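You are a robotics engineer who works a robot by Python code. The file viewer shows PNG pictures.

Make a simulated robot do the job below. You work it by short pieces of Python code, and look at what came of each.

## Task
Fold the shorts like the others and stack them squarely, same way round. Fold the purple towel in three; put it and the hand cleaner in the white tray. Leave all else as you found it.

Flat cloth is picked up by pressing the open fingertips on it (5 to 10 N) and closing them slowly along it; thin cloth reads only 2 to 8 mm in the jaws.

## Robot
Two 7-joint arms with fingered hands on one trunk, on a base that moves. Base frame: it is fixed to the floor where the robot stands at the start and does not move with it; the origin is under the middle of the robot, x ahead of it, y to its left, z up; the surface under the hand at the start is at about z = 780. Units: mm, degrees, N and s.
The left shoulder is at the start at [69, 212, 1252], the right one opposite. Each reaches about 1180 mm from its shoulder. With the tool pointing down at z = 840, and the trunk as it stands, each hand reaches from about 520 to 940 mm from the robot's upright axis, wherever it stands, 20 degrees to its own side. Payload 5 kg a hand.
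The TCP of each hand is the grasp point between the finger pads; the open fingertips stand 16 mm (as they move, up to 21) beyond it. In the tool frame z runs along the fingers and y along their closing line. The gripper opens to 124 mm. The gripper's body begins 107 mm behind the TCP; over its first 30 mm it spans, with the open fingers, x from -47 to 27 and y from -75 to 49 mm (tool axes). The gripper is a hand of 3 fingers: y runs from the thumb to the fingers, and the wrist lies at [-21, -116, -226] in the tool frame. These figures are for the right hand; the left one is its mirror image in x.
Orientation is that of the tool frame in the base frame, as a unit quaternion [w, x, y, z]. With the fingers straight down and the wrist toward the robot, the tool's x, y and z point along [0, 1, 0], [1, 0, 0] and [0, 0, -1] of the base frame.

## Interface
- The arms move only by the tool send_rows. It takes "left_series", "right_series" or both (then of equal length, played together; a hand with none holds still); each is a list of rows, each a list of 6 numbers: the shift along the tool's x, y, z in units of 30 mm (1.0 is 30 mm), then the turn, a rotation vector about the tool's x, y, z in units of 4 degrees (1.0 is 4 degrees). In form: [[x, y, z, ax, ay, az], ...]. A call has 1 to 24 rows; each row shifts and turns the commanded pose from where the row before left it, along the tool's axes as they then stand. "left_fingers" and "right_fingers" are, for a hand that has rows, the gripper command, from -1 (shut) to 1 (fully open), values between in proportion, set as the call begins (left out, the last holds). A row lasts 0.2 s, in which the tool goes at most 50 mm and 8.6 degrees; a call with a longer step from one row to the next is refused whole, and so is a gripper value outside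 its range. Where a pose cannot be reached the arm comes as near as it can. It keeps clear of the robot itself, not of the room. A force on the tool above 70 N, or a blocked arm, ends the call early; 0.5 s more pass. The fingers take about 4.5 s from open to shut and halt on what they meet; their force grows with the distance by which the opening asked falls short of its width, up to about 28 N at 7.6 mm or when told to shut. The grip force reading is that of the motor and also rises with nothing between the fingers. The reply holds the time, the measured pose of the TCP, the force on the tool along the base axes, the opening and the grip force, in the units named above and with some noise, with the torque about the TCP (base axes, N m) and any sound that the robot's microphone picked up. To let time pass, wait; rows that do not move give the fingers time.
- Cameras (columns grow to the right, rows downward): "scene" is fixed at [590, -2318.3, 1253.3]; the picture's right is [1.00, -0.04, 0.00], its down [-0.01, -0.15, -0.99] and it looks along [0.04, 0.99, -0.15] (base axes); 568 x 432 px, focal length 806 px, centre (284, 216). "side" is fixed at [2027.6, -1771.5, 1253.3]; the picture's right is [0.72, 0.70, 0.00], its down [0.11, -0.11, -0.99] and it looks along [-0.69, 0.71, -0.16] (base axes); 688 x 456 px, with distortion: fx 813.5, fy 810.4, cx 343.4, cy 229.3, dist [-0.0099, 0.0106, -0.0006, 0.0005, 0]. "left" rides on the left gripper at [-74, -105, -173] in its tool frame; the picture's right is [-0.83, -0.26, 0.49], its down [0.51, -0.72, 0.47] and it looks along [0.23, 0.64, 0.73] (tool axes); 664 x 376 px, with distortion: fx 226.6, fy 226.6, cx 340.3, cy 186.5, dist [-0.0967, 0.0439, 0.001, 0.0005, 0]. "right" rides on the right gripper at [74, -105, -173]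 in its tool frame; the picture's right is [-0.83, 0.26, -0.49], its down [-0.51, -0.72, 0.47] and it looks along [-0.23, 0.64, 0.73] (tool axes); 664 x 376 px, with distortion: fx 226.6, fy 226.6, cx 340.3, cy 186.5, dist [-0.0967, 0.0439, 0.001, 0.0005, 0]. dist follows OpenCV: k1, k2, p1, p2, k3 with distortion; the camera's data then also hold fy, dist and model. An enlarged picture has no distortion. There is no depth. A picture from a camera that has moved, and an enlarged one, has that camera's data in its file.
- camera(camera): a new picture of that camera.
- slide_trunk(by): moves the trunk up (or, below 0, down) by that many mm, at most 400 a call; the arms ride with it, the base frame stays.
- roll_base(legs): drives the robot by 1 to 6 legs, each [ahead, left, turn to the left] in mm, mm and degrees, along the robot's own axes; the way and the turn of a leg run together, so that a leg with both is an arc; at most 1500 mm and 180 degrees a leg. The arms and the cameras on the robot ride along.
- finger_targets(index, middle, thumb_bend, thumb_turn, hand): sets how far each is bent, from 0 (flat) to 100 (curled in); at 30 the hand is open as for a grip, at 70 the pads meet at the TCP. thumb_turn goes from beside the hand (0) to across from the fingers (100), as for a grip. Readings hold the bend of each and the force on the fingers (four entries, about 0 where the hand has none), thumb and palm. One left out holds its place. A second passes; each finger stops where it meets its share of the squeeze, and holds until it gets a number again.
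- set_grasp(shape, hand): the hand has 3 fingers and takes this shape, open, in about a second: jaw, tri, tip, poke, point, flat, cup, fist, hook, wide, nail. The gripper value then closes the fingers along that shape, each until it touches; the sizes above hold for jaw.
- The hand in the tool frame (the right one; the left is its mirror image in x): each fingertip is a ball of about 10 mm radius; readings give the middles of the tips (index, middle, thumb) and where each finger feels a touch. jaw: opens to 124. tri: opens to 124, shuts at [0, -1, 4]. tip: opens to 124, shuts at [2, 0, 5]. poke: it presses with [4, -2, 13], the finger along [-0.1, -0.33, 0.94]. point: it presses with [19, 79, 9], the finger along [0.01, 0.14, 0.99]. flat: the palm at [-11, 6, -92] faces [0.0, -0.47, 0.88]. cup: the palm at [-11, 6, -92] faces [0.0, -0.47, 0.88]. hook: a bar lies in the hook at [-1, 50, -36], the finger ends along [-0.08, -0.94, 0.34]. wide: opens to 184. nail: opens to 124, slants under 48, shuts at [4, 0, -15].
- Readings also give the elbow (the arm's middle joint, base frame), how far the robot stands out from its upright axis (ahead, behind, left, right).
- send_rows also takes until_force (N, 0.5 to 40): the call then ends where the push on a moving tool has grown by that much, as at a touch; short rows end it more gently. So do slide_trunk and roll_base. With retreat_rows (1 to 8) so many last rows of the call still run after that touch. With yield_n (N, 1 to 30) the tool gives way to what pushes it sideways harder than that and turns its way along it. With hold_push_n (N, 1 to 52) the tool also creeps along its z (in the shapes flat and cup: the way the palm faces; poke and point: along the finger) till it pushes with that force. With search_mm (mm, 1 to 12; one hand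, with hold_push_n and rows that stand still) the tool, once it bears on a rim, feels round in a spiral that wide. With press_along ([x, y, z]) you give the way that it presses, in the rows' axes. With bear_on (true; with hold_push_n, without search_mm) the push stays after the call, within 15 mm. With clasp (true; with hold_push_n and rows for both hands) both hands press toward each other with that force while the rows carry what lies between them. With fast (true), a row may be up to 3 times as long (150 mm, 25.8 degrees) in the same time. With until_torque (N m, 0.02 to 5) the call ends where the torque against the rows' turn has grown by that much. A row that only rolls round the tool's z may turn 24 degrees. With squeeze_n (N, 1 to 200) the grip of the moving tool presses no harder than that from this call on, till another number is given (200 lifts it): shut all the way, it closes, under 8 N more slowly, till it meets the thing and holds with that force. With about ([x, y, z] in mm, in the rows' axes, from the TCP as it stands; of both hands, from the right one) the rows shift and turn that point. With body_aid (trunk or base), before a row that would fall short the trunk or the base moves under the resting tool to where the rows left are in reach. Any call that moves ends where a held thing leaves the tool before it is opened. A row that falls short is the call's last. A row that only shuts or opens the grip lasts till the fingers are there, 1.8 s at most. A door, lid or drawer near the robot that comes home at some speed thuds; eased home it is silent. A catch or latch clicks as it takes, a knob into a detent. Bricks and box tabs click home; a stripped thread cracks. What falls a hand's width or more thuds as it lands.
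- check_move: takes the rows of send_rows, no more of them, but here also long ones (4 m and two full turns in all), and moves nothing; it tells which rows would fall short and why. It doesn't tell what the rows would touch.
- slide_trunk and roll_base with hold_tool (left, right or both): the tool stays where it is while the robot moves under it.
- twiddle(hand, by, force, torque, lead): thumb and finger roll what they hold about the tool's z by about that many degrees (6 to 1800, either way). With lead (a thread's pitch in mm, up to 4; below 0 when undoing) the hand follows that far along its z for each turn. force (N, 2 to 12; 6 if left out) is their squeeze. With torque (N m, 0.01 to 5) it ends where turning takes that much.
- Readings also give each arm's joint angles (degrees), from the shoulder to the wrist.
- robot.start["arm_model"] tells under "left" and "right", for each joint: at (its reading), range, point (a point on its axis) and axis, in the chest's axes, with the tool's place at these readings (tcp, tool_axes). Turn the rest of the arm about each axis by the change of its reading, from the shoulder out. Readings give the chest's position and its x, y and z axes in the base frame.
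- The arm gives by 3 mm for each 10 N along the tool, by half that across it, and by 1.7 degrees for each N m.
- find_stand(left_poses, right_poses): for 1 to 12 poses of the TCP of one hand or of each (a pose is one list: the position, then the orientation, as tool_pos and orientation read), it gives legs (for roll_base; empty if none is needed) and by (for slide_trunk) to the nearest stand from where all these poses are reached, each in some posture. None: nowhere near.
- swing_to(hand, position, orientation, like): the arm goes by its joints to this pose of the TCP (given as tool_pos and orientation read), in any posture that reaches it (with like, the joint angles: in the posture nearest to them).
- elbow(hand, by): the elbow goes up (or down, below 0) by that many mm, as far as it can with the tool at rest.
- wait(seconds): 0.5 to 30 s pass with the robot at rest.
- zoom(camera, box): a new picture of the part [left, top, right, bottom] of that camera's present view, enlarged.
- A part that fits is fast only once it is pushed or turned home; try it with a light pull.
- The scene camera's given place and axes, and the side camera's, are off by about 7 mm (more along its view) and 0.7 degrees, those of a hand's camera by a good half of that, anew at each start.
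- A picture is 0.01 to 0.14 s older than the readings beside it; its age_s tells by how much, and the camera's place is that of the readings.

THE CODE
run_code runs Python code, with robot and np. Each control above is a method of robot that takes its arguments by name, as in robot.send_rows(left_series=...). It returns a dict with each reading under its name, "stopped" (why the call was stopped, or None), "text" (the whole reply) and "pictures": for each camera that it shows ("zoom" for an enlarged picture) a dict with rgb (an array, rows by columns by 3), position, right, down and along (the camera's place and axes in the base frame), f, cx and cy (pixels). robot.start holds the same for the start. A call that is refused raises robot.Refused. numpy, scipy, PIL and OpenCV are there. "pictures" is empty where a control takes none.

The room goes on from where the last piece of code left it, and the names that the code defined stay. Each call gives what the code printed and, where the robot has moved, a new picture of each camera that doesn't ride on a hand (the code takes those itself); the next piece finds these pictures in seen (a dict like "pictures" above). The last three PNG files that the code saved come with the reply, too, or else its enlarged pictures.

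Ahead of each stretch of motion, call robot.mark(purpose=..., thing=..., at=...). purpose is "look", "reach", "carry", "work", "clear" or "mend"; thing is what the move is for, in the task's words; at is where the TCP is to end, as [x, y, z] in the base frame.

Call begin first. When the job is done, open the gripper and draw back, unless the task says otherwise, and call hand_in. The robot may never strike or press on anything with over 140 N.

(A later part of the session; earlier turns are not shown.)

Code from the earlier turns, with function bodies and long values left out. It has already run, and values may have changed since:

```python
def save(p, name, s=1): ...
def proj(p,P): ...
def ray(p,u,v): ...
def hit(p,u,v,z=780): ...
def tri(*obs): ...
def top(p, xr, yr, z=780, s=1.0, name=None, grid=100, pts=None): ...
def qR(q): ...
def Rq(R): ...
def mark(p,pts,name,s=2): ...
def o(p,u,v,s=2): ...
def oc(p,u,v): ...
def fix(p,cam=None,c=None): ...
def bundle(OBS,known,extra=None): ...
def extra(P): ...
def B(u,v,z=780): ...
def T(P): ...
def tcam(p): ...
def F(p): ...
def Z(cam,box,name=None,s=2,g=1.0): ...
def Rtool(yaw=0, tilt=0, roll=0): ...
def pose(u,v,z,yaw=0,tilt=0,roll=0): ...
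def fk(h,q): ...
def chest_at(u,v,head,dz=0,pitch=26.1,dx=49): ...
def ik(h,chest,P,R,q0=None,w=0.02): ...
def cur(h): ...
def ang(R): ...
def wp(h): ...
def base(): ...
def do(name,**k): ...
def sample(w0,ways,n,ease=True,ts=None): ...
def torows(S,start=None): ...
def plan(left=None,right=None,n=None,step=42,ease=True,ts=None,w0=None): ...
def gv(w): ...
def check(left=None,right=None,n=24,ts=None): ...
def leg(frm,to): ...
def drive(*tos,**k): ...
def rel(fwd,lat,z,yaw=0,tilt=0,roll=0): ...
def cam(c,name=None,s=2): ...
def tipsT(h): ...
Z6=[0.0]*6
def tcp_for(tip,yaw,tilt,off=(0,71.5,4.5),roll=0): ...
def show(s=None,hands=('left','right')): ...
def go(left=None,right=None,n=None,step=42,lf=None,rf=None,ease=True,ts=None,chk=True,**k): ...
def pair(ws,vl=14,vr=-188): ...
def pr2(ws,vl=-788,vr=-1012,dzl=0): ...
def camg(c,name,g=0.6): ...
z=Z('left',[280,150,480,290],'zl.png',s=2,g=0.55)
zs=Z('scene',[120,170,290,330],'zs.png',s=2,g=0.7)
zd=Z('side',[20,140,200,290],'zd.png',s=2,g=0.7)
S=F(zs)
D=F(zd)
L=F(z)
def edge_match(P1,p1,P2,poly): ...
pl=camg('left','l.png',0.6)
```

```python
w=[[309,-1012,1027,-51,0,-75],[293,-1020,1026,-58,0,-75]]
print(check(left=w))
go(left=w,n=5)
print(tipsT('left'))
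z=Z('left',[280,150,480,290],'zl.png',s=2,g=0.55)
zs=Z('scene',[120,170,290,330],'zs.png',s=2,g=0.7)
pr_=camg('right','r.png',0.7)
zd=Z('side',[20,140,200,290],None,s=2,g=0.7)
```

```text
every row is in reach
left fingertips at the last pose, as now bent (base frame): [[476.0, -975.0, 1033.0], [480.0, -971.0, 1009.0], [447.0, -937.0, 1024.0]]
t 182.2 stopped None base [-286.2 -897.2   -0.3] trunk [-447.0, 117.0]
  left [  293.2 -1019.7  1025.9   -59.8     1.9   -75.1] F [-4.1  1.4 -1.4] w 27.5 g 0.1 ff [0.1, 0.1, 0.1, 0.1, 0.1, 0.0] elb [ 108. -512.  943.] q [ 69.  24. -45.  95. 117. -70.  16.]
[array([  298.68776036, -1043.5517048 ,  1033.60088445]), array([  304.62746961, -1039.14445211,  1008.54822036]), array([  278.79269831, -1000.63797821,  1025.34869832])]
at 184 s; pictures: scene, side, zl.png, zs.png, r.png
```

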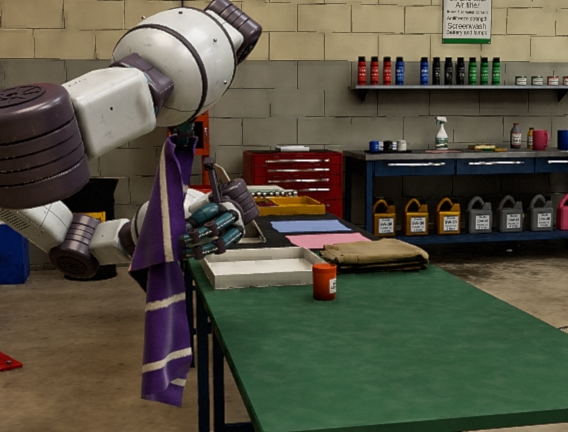

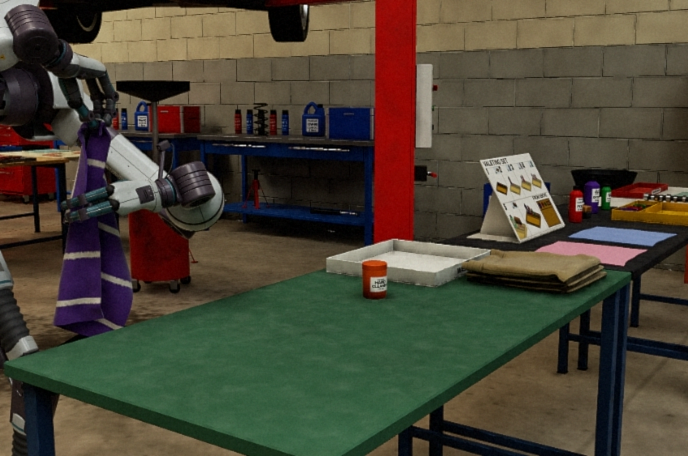

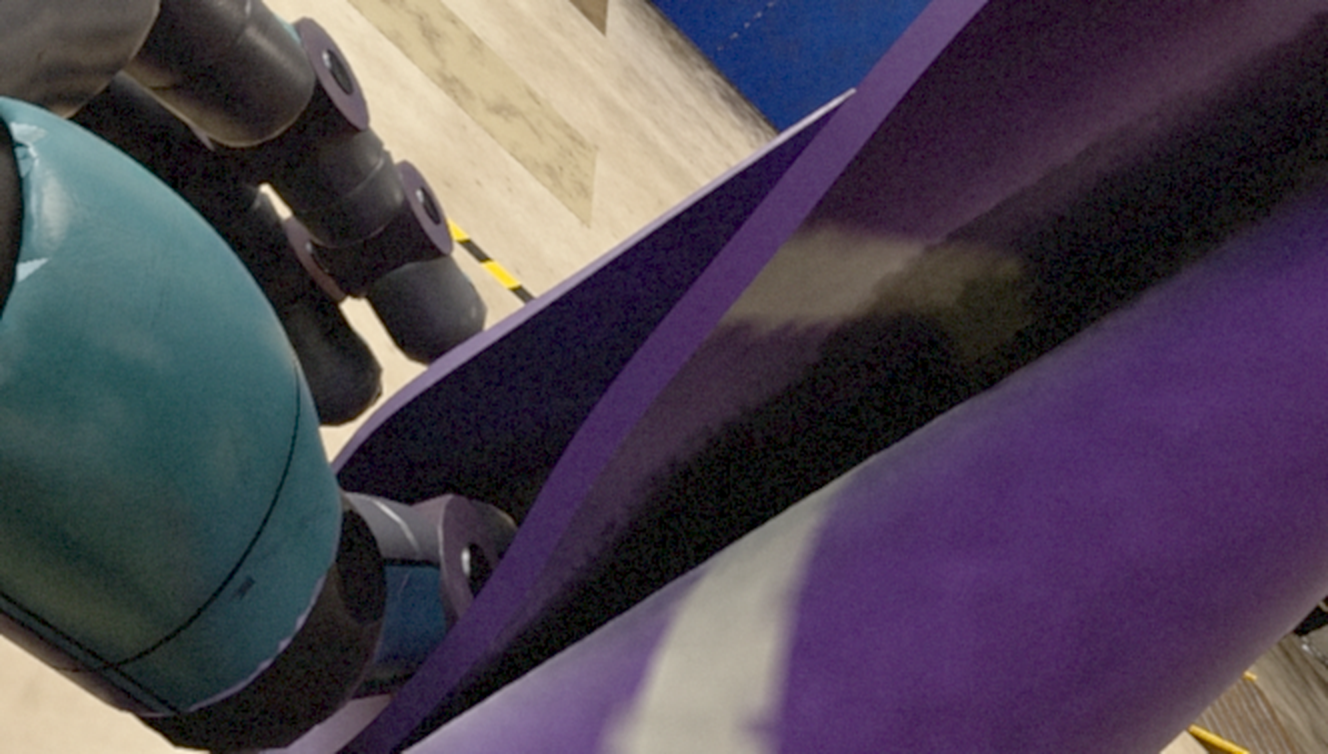

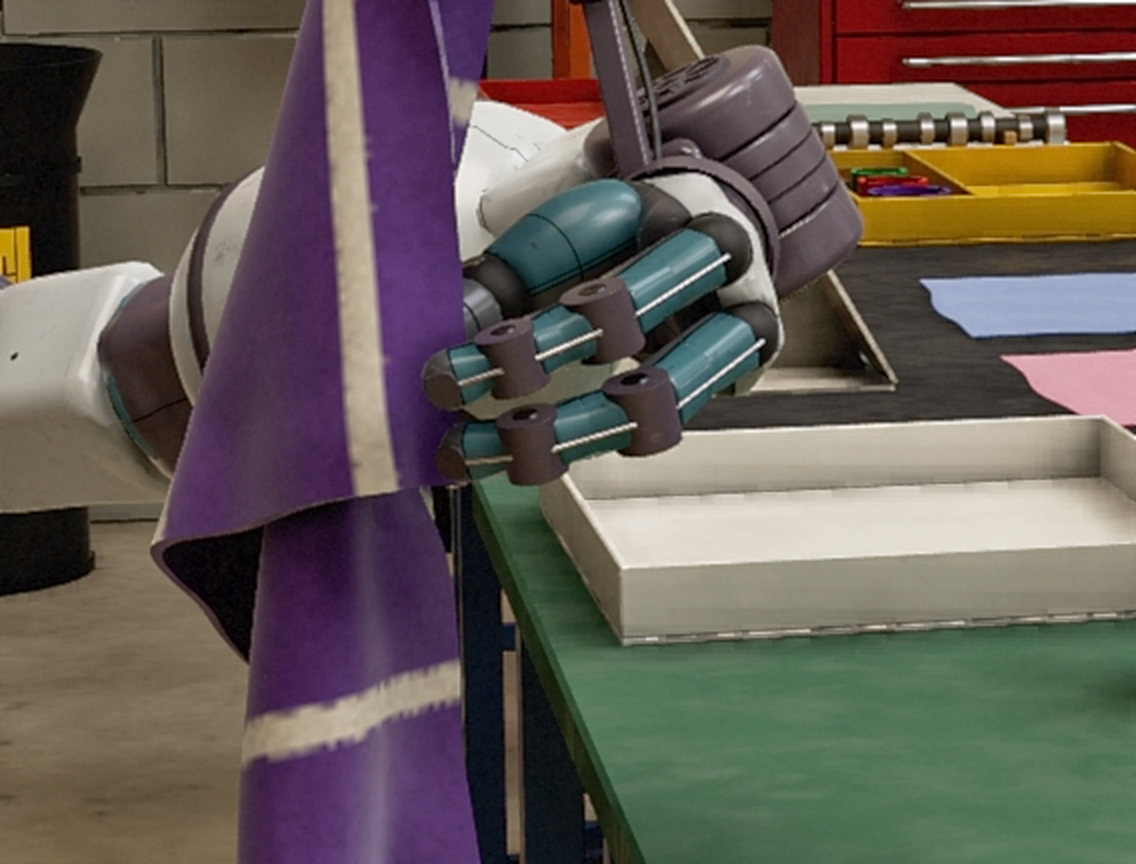

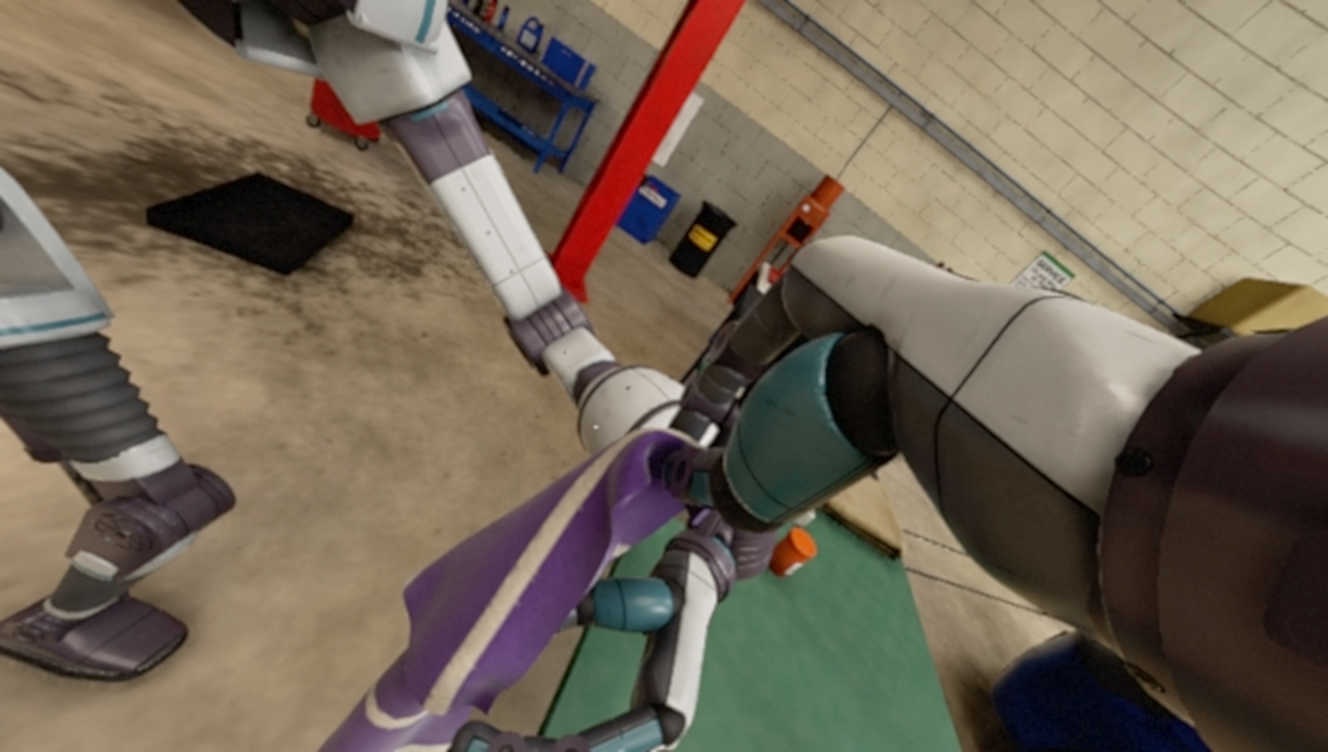

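```python
go(left=[[279,-1016,1025,-60,0,-75]],n=3,lf=14,quiet=True)
do('send_rows',left_series=[Z6],left_fingers=-1,squeeze_n=24)
show();print(tipsT('left'))
z=Z('left',[280,150,480,290],'zl.png',s=2,g=0.55)
zs=Z('scene',[120,170,290,330],'zs.png',s=2,g=0.7)
pr_=camg('right','r.png',0.7)
```

```text
t 187.8 stopped None base [-286.2 -897.2   -0.3] trunk [-447.0, 117.0]
  left [  279.2 -1015.7  1024.8   -59.1    -1.3   -75.1] F [-4.1  1.9 -1.3] w 9.9 g 24.2 ff [0.0, 0.1, 0.1, 0.0, 0.0, 0.0] elb [ 106. -510.  943.] q [ 69.  25. -46.  96. 117. -71.  16.]
  right [ 304.6 -959.8 1200.5  100.3   22.1    0.1] F [-0.5 -0.  -0.6] w 7.0 g 20.6 ff [0.1, 0.0, 0.0, 0.1, 0.1, 0.1] elb [   97. -1468.  1216.] q [106.  52. -63. 109. 132. -66. -46.]
[array([  280.66627827, -1029.40569388,  1031.75379518]), array([  286.00481852, -1025.5230624 ,  1009.80646821]), array([  273.60745566, -1007.59815705,  1025.15876974])]
at 189 s; pictures: scene, side, zl.png, zs.png, r.png
```

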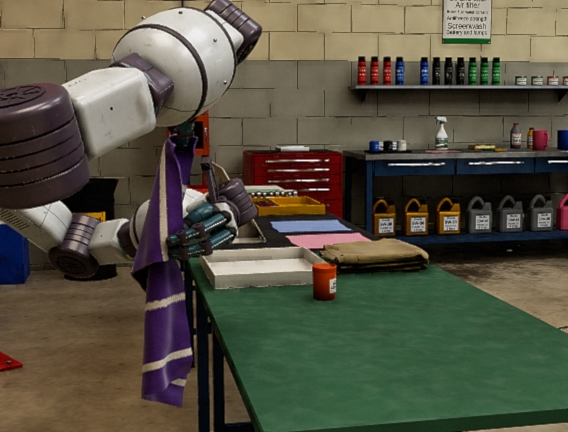

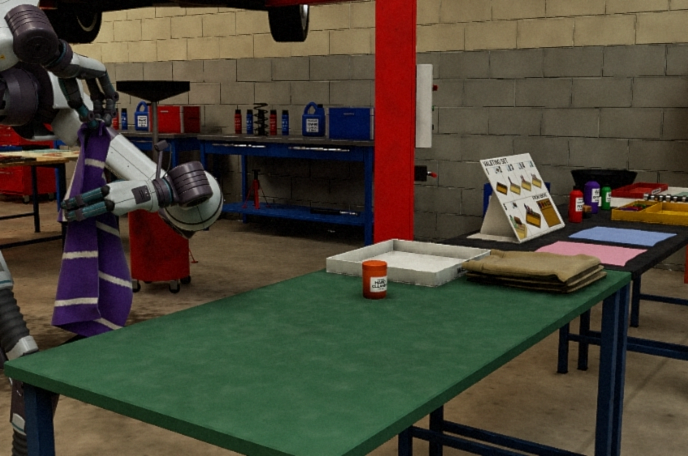

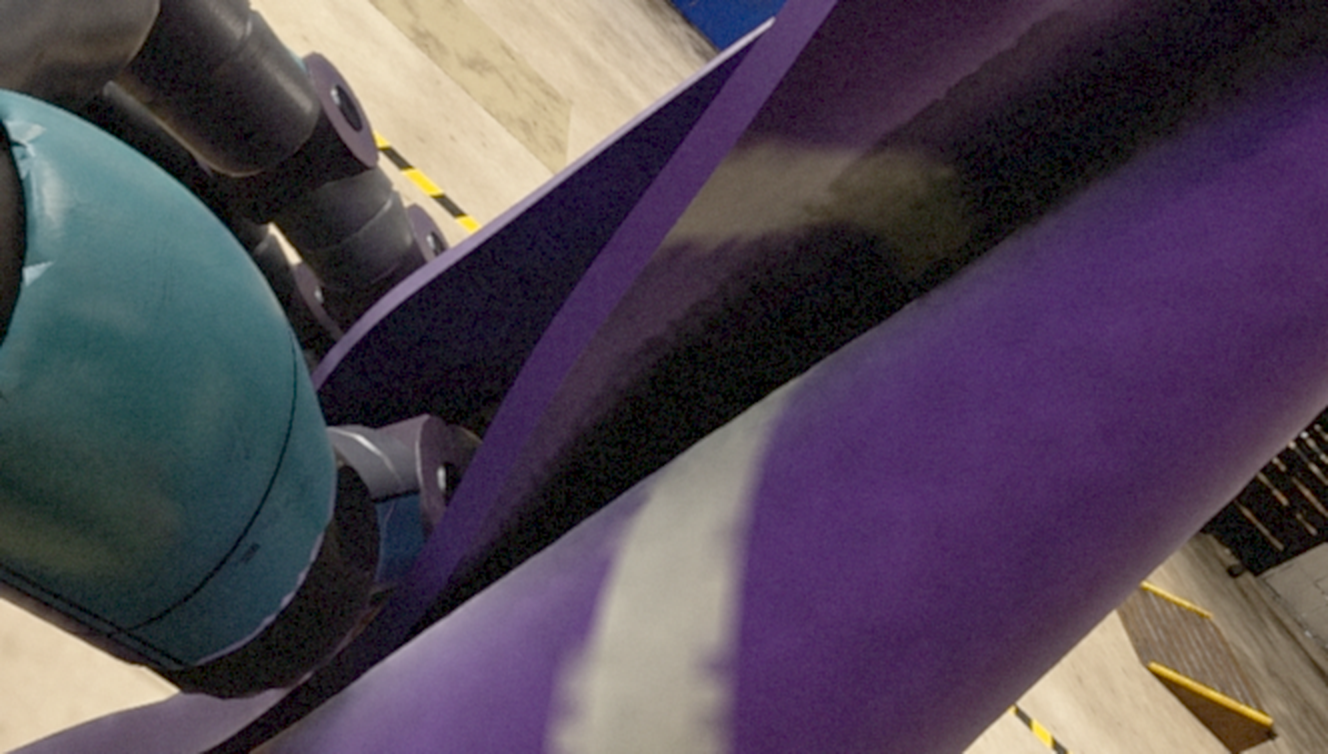

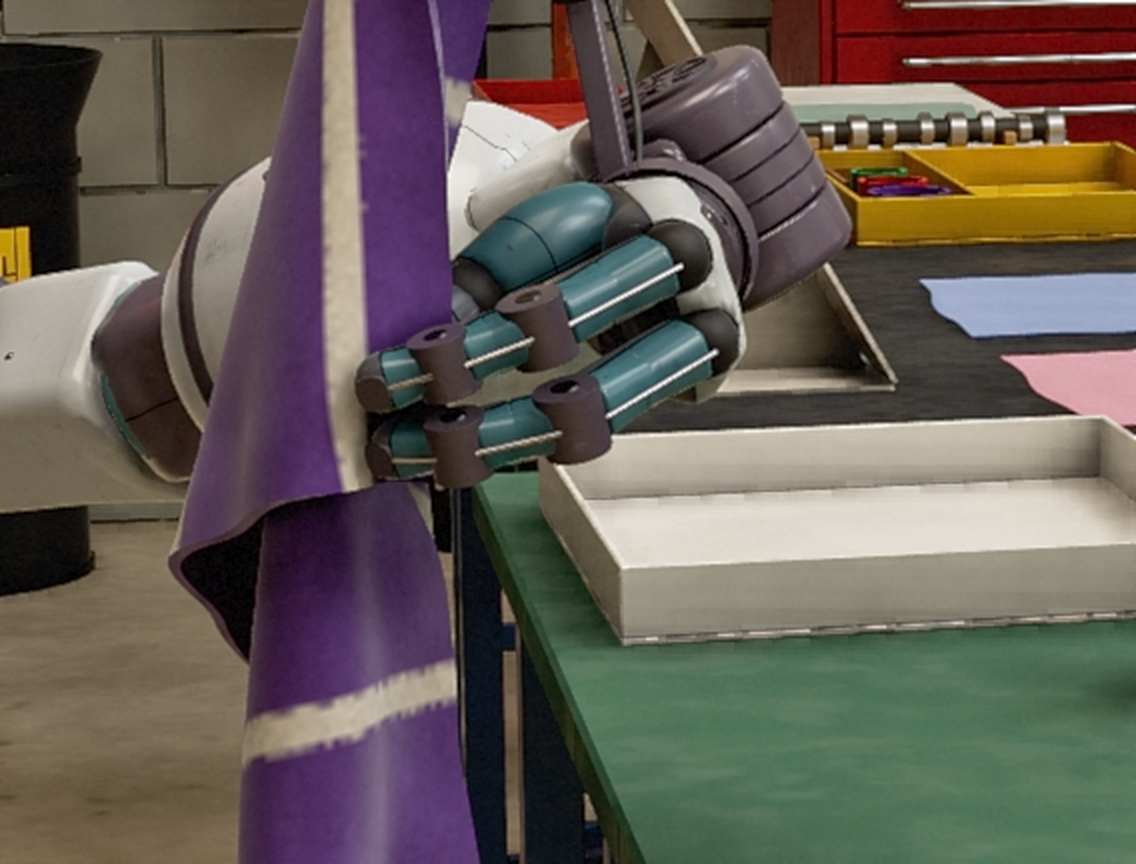

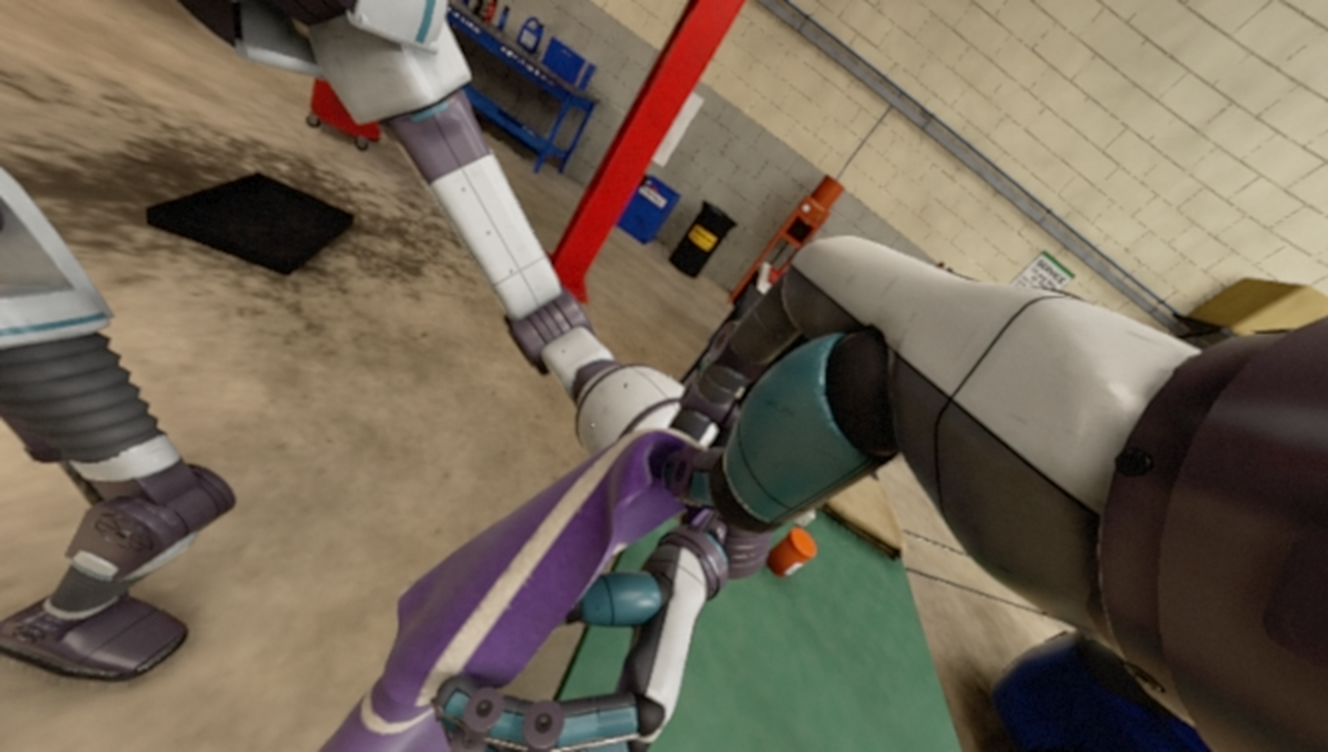

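```python
Lw=[[340,-968,1035,-40,0,-65],[355,-882,1075,-20,3,-45],[342,-822,1130,-8,8,-20],[325,-798,1178,0,12,0]]
Rw=[[295,-985,1200,75,20,0],[295,-1005,1200,48,16,0],[310,-1008,1192,20,13,0],[325,-1002,1178,0,12,0]]
print(check(left=Lw,right=Rw))
robot.mark(purpose='work',thing='purple towel',at=list(B(325,-900,1178)))
go(left=Lw,right=Rw,n=20)
zd=Z('side',[0,70,330,400],'zd.png',s=2,g=0.7)
pl=camg('left','l.png',0.7);pr_=camg('right','r.png',0.7)
```

```text
every row is in reach
left fingertips at the last pose, as now bent (base frame): [[470.0, -736.0, 1177.0], [464.0, -712.0, 1177.0], [448.0, -732.0, 1174.0]]
right fingertips at the last pose, as now bent (base frame): [[506.0, -920.0, 1176.0], [507.0, -944.0, 1175.0], [484.0, -929.0, 1174.0]]
t 193.4 stopped None base [-286.2 -897.2   -0.3] trunk [-447.0, 117.0]
  left [ 322.9 -798.9 1178.5   -0.1   12.1    0.3] F [ 1.1 -2.7  0. ] w 6.7 g 24.1 ff [0.0, 0.1, 0.0, 0.0, 0.1, 0.0] elb [ 143. -373. 1198.] q [ 104.   45.  -58.  137.   50. -106.   74.]
  right [  324.8 -1001.8  1178.      0.1    12.4    -0.1] F [-0.5  3.   0.2] w 5.8 g 20.2 ff [0.1, 0.1, 0.1, 0.0, 0.0, 0.0] elb [  107. -1458.  1305.] q [124.  51. -79. 136.  56. -93.  82.]
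at 195 s; pictures: scene, side, zd.png, l.png, r.png
```

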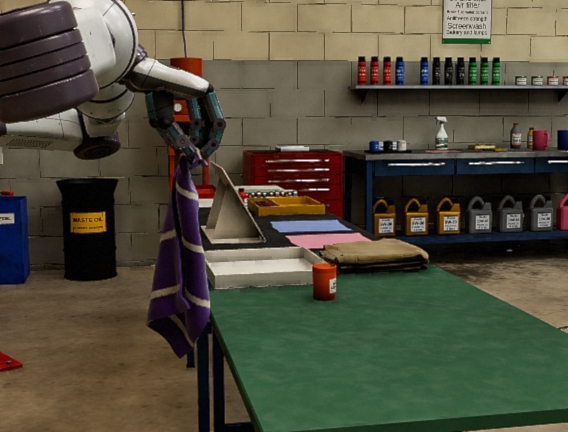

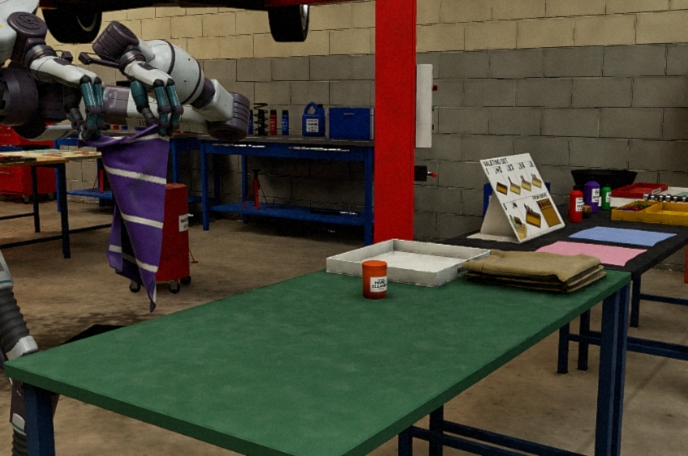

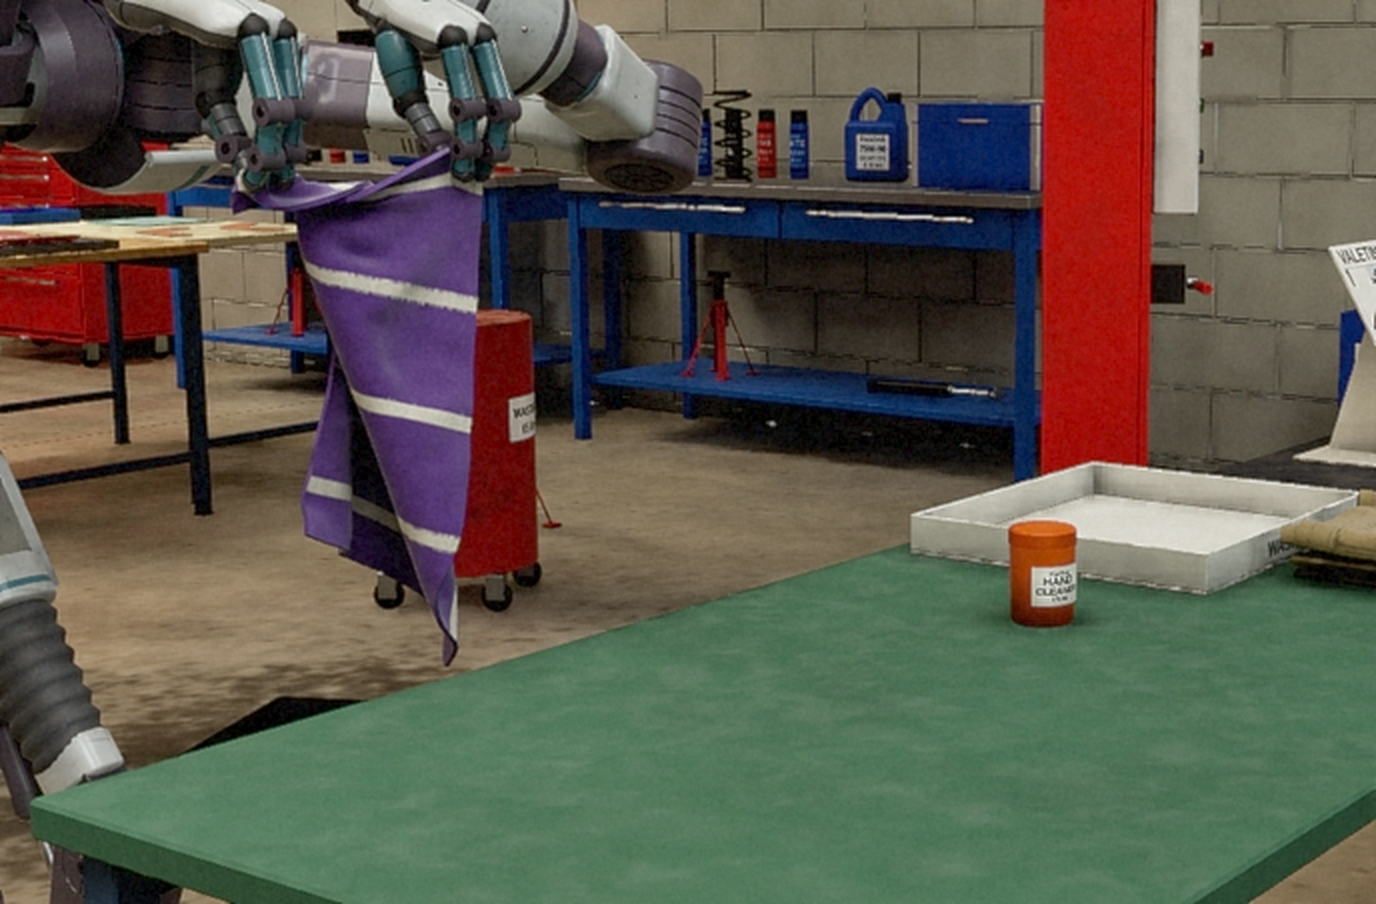

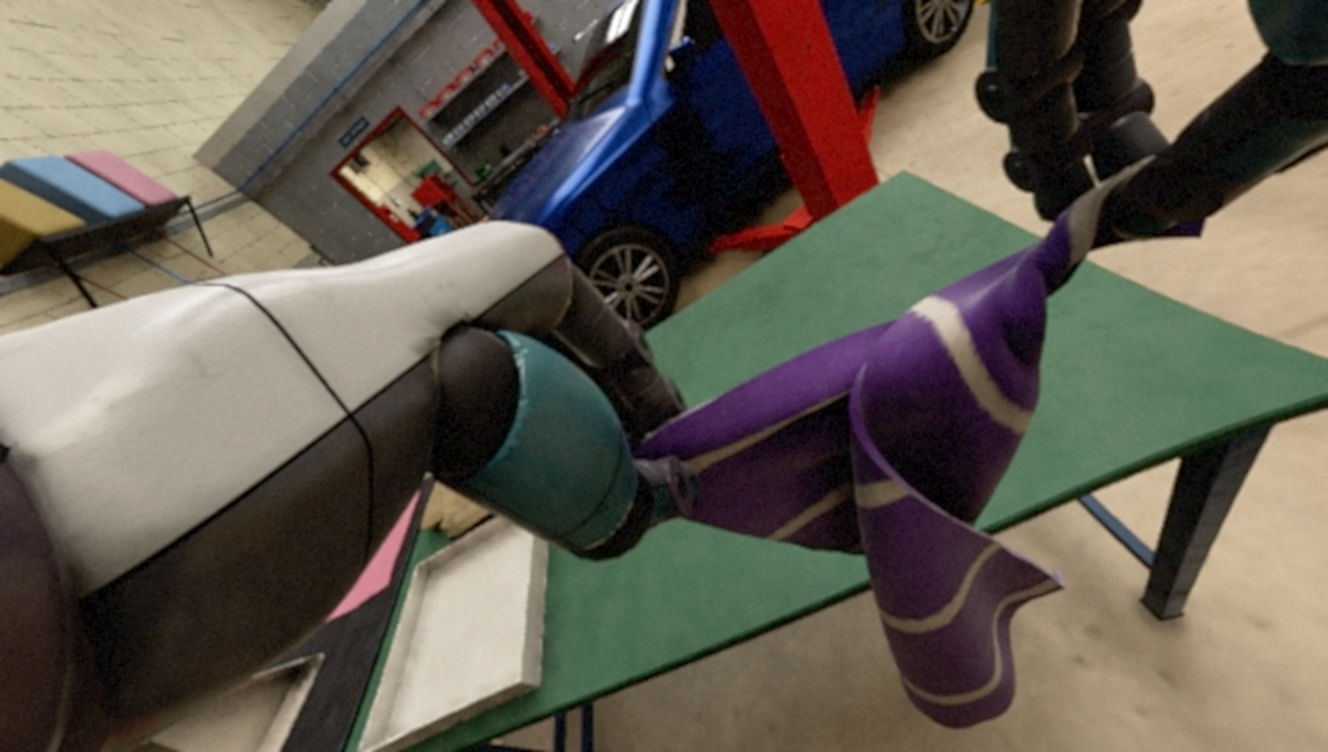

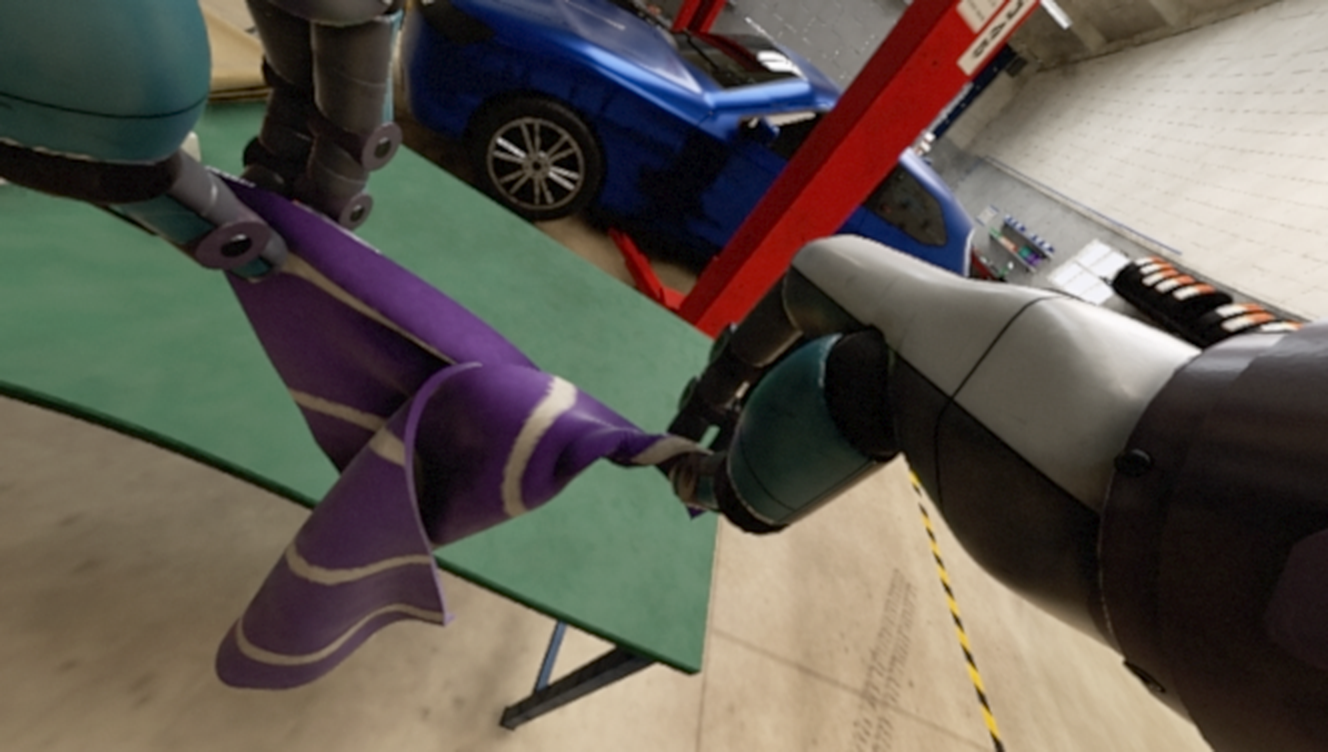

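```python
zd=Z('side',[60,100,200,200],'zd.png',s=2,g=0.7)
zr=Z('right',[150,150,390,290],'zr.png',s=2,g=0.6)
zl=Z('left',[380,50,640,250],'zl.png',s=2,g=0.6)
```

```text
at 197 s; pictures: zd.png, zr.png, zl.png
```

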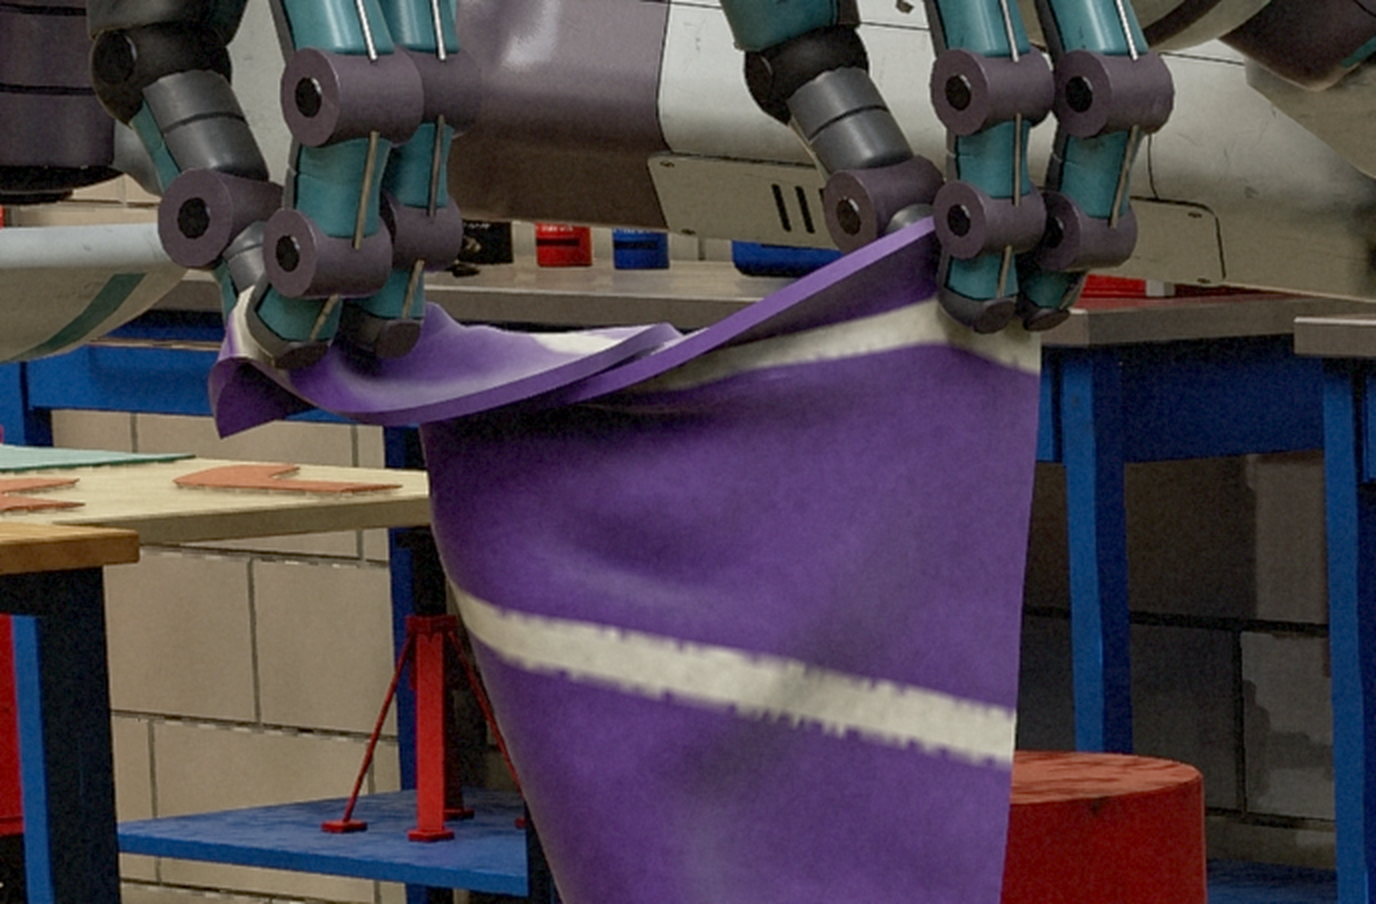

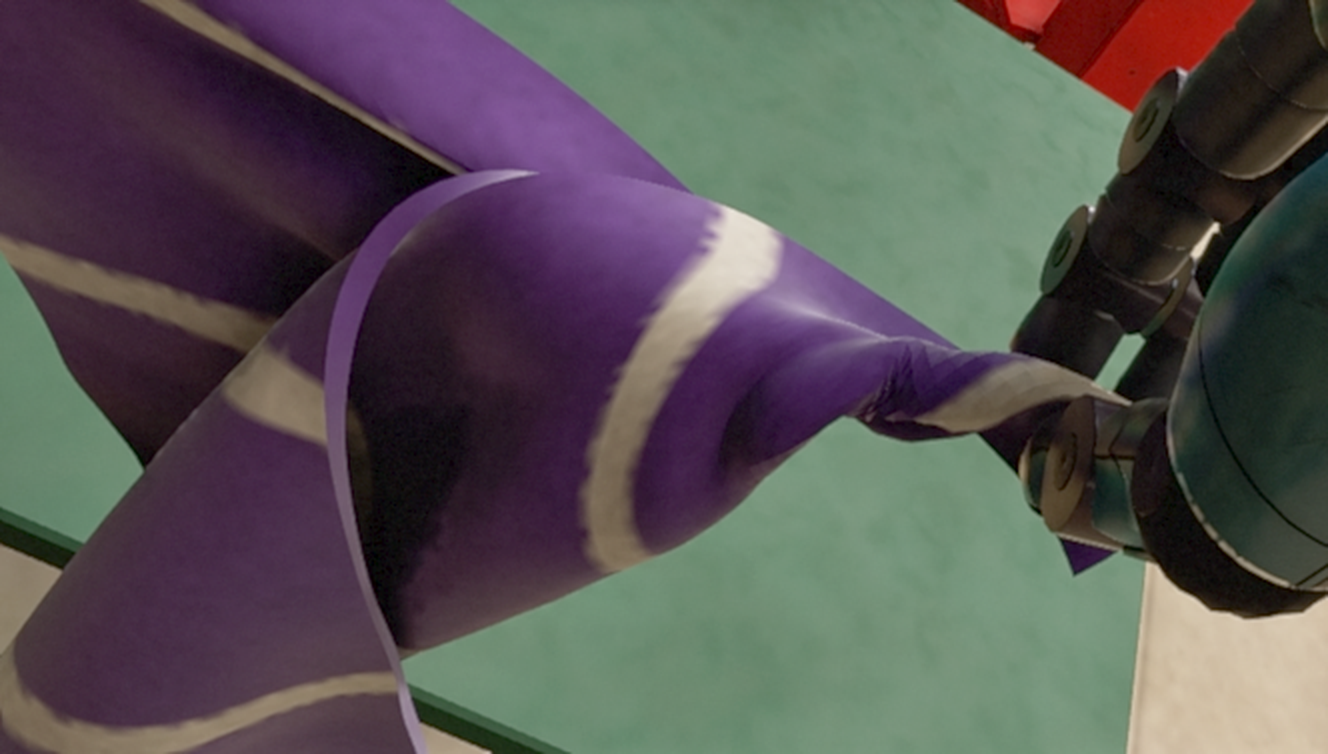

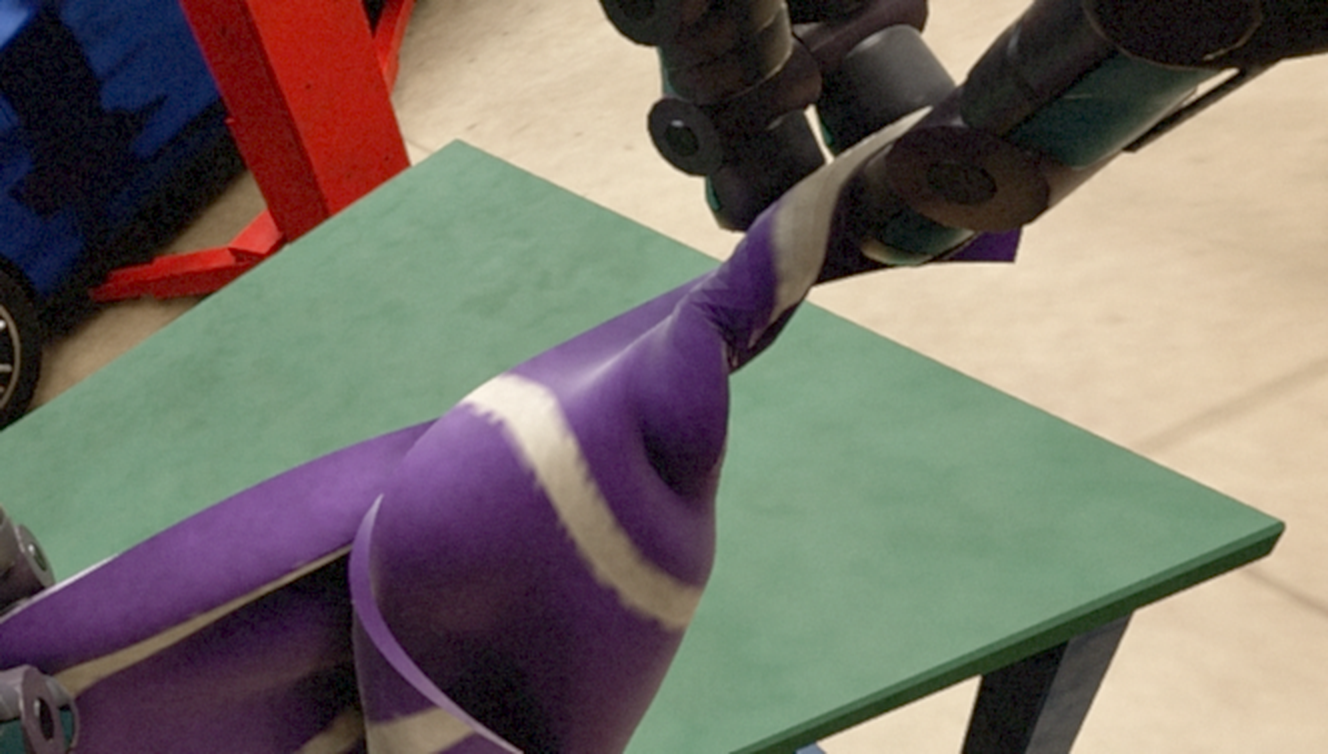

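```python
zs=Z('scene',[130,120,250,220],'zs.png',s=2,g=0.6)
zs2=Z('scene',[60,130,330,370],'zs2.png',s=2,g=0.6)
zd2=Z('side',[70,115,135,160],'zd2.png',s=2,g=0.6)
```

```text
at 197 s; pictures: zs.png, zs2.png, zd2.png
```

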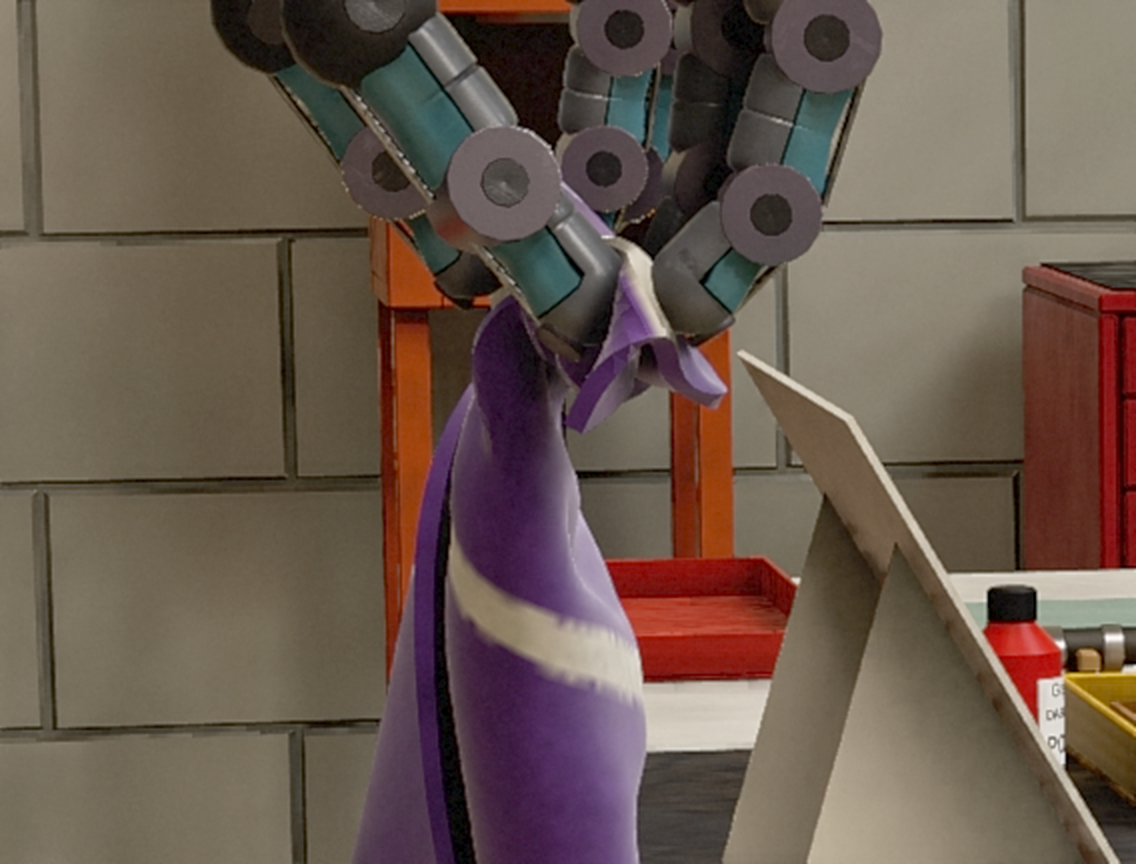

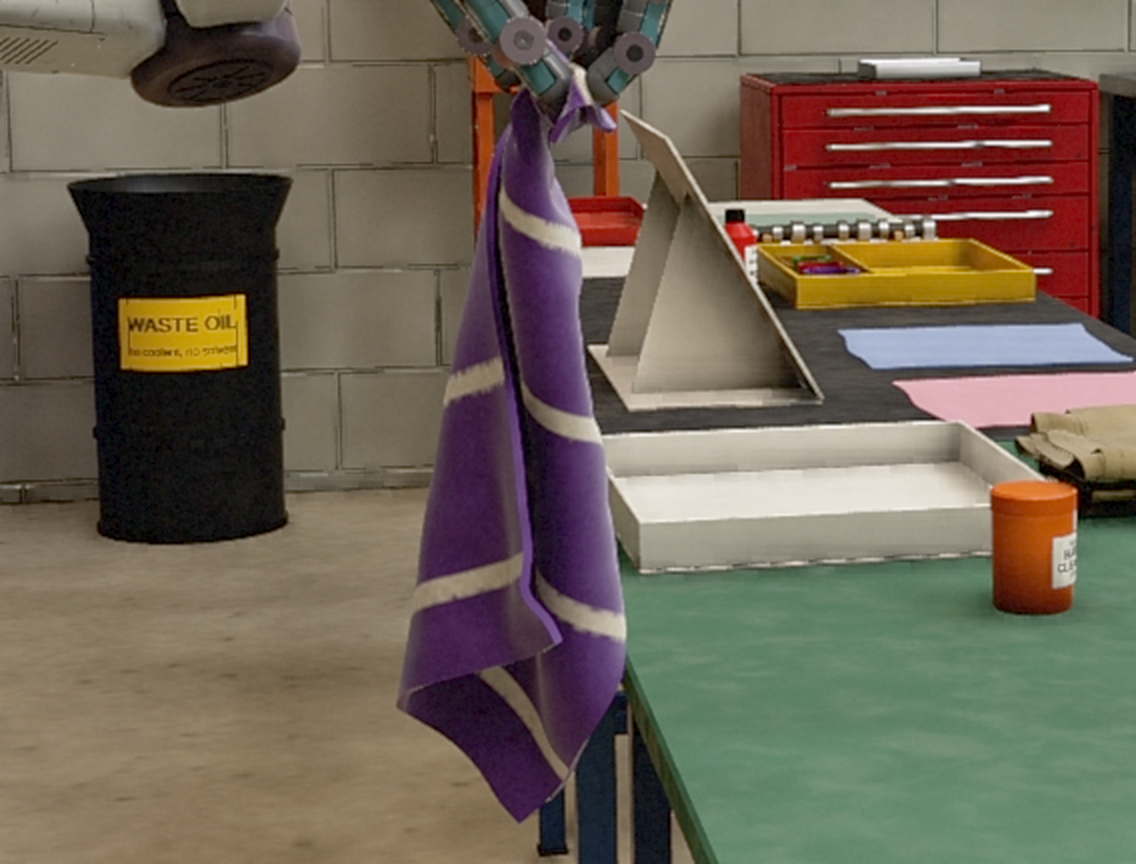

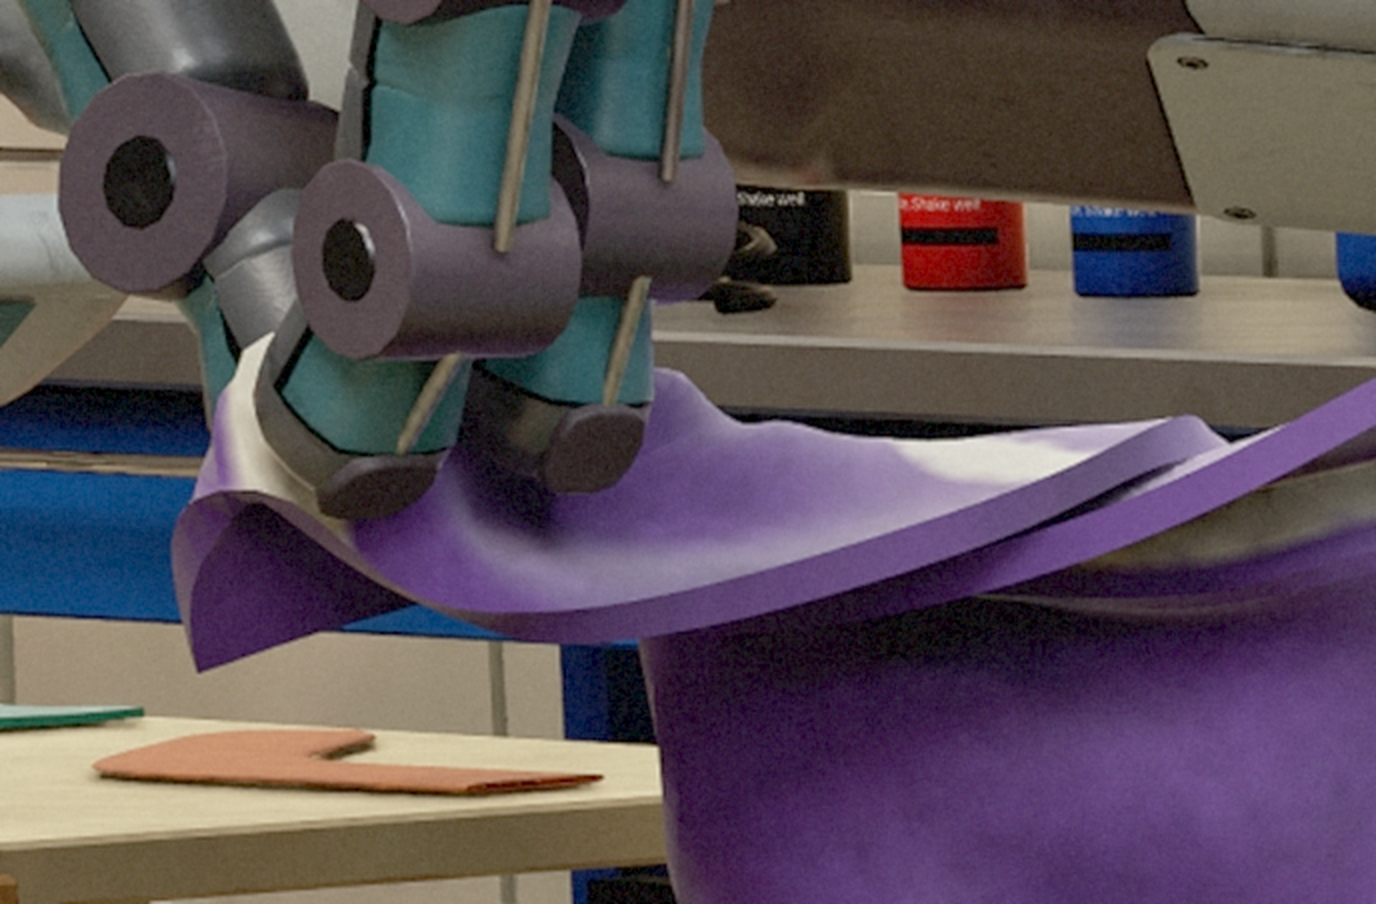

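```python
for j in robot.start['arm_model']['left']['joints'] if 'joints' in robot.start['arm_model']['left'] else []:
    print(j['range'],end=' ')
print()
for w in ([330,-800,1200,0,12,20],[330,-780,1200,0,12,35],[330,-760,1200,0,12,50],[330,-800,1200,-30,0,45],[330,-800,1200,-60,0,50],[330,-800,1200,-90,0,60],[330,-760,1200,30,20,20],[330,-720,1200,50,30,0],[330,-700,1200,0,30,50]):
    r=check(left=[w]); print(w,str(r).split('\n')[0][:200])
```

```text
[330, -800, 1200, 0, 12, 20] every row is in reach
[330, -780, 1200, 0, 12, 35] every row is in reach
[330, -760, 1200, 0, 12, 50] every row is in reach
[330, -800, 1200, -30, 0, 45] every row is in reach
[330, -800, 1200, -60, 0, 50] every row is in reach
[330, -800, 1200, -90, 0, 60] every row is in reach
[330, -760, 1200, 30, 20, 20] every row is in reach
[330, -720, 1200, 50, 30, 0] every row is in reach
[330, -700, 1200, 0, 30, 50] every row is in reach
at 197 s; pictures: scene, side
```

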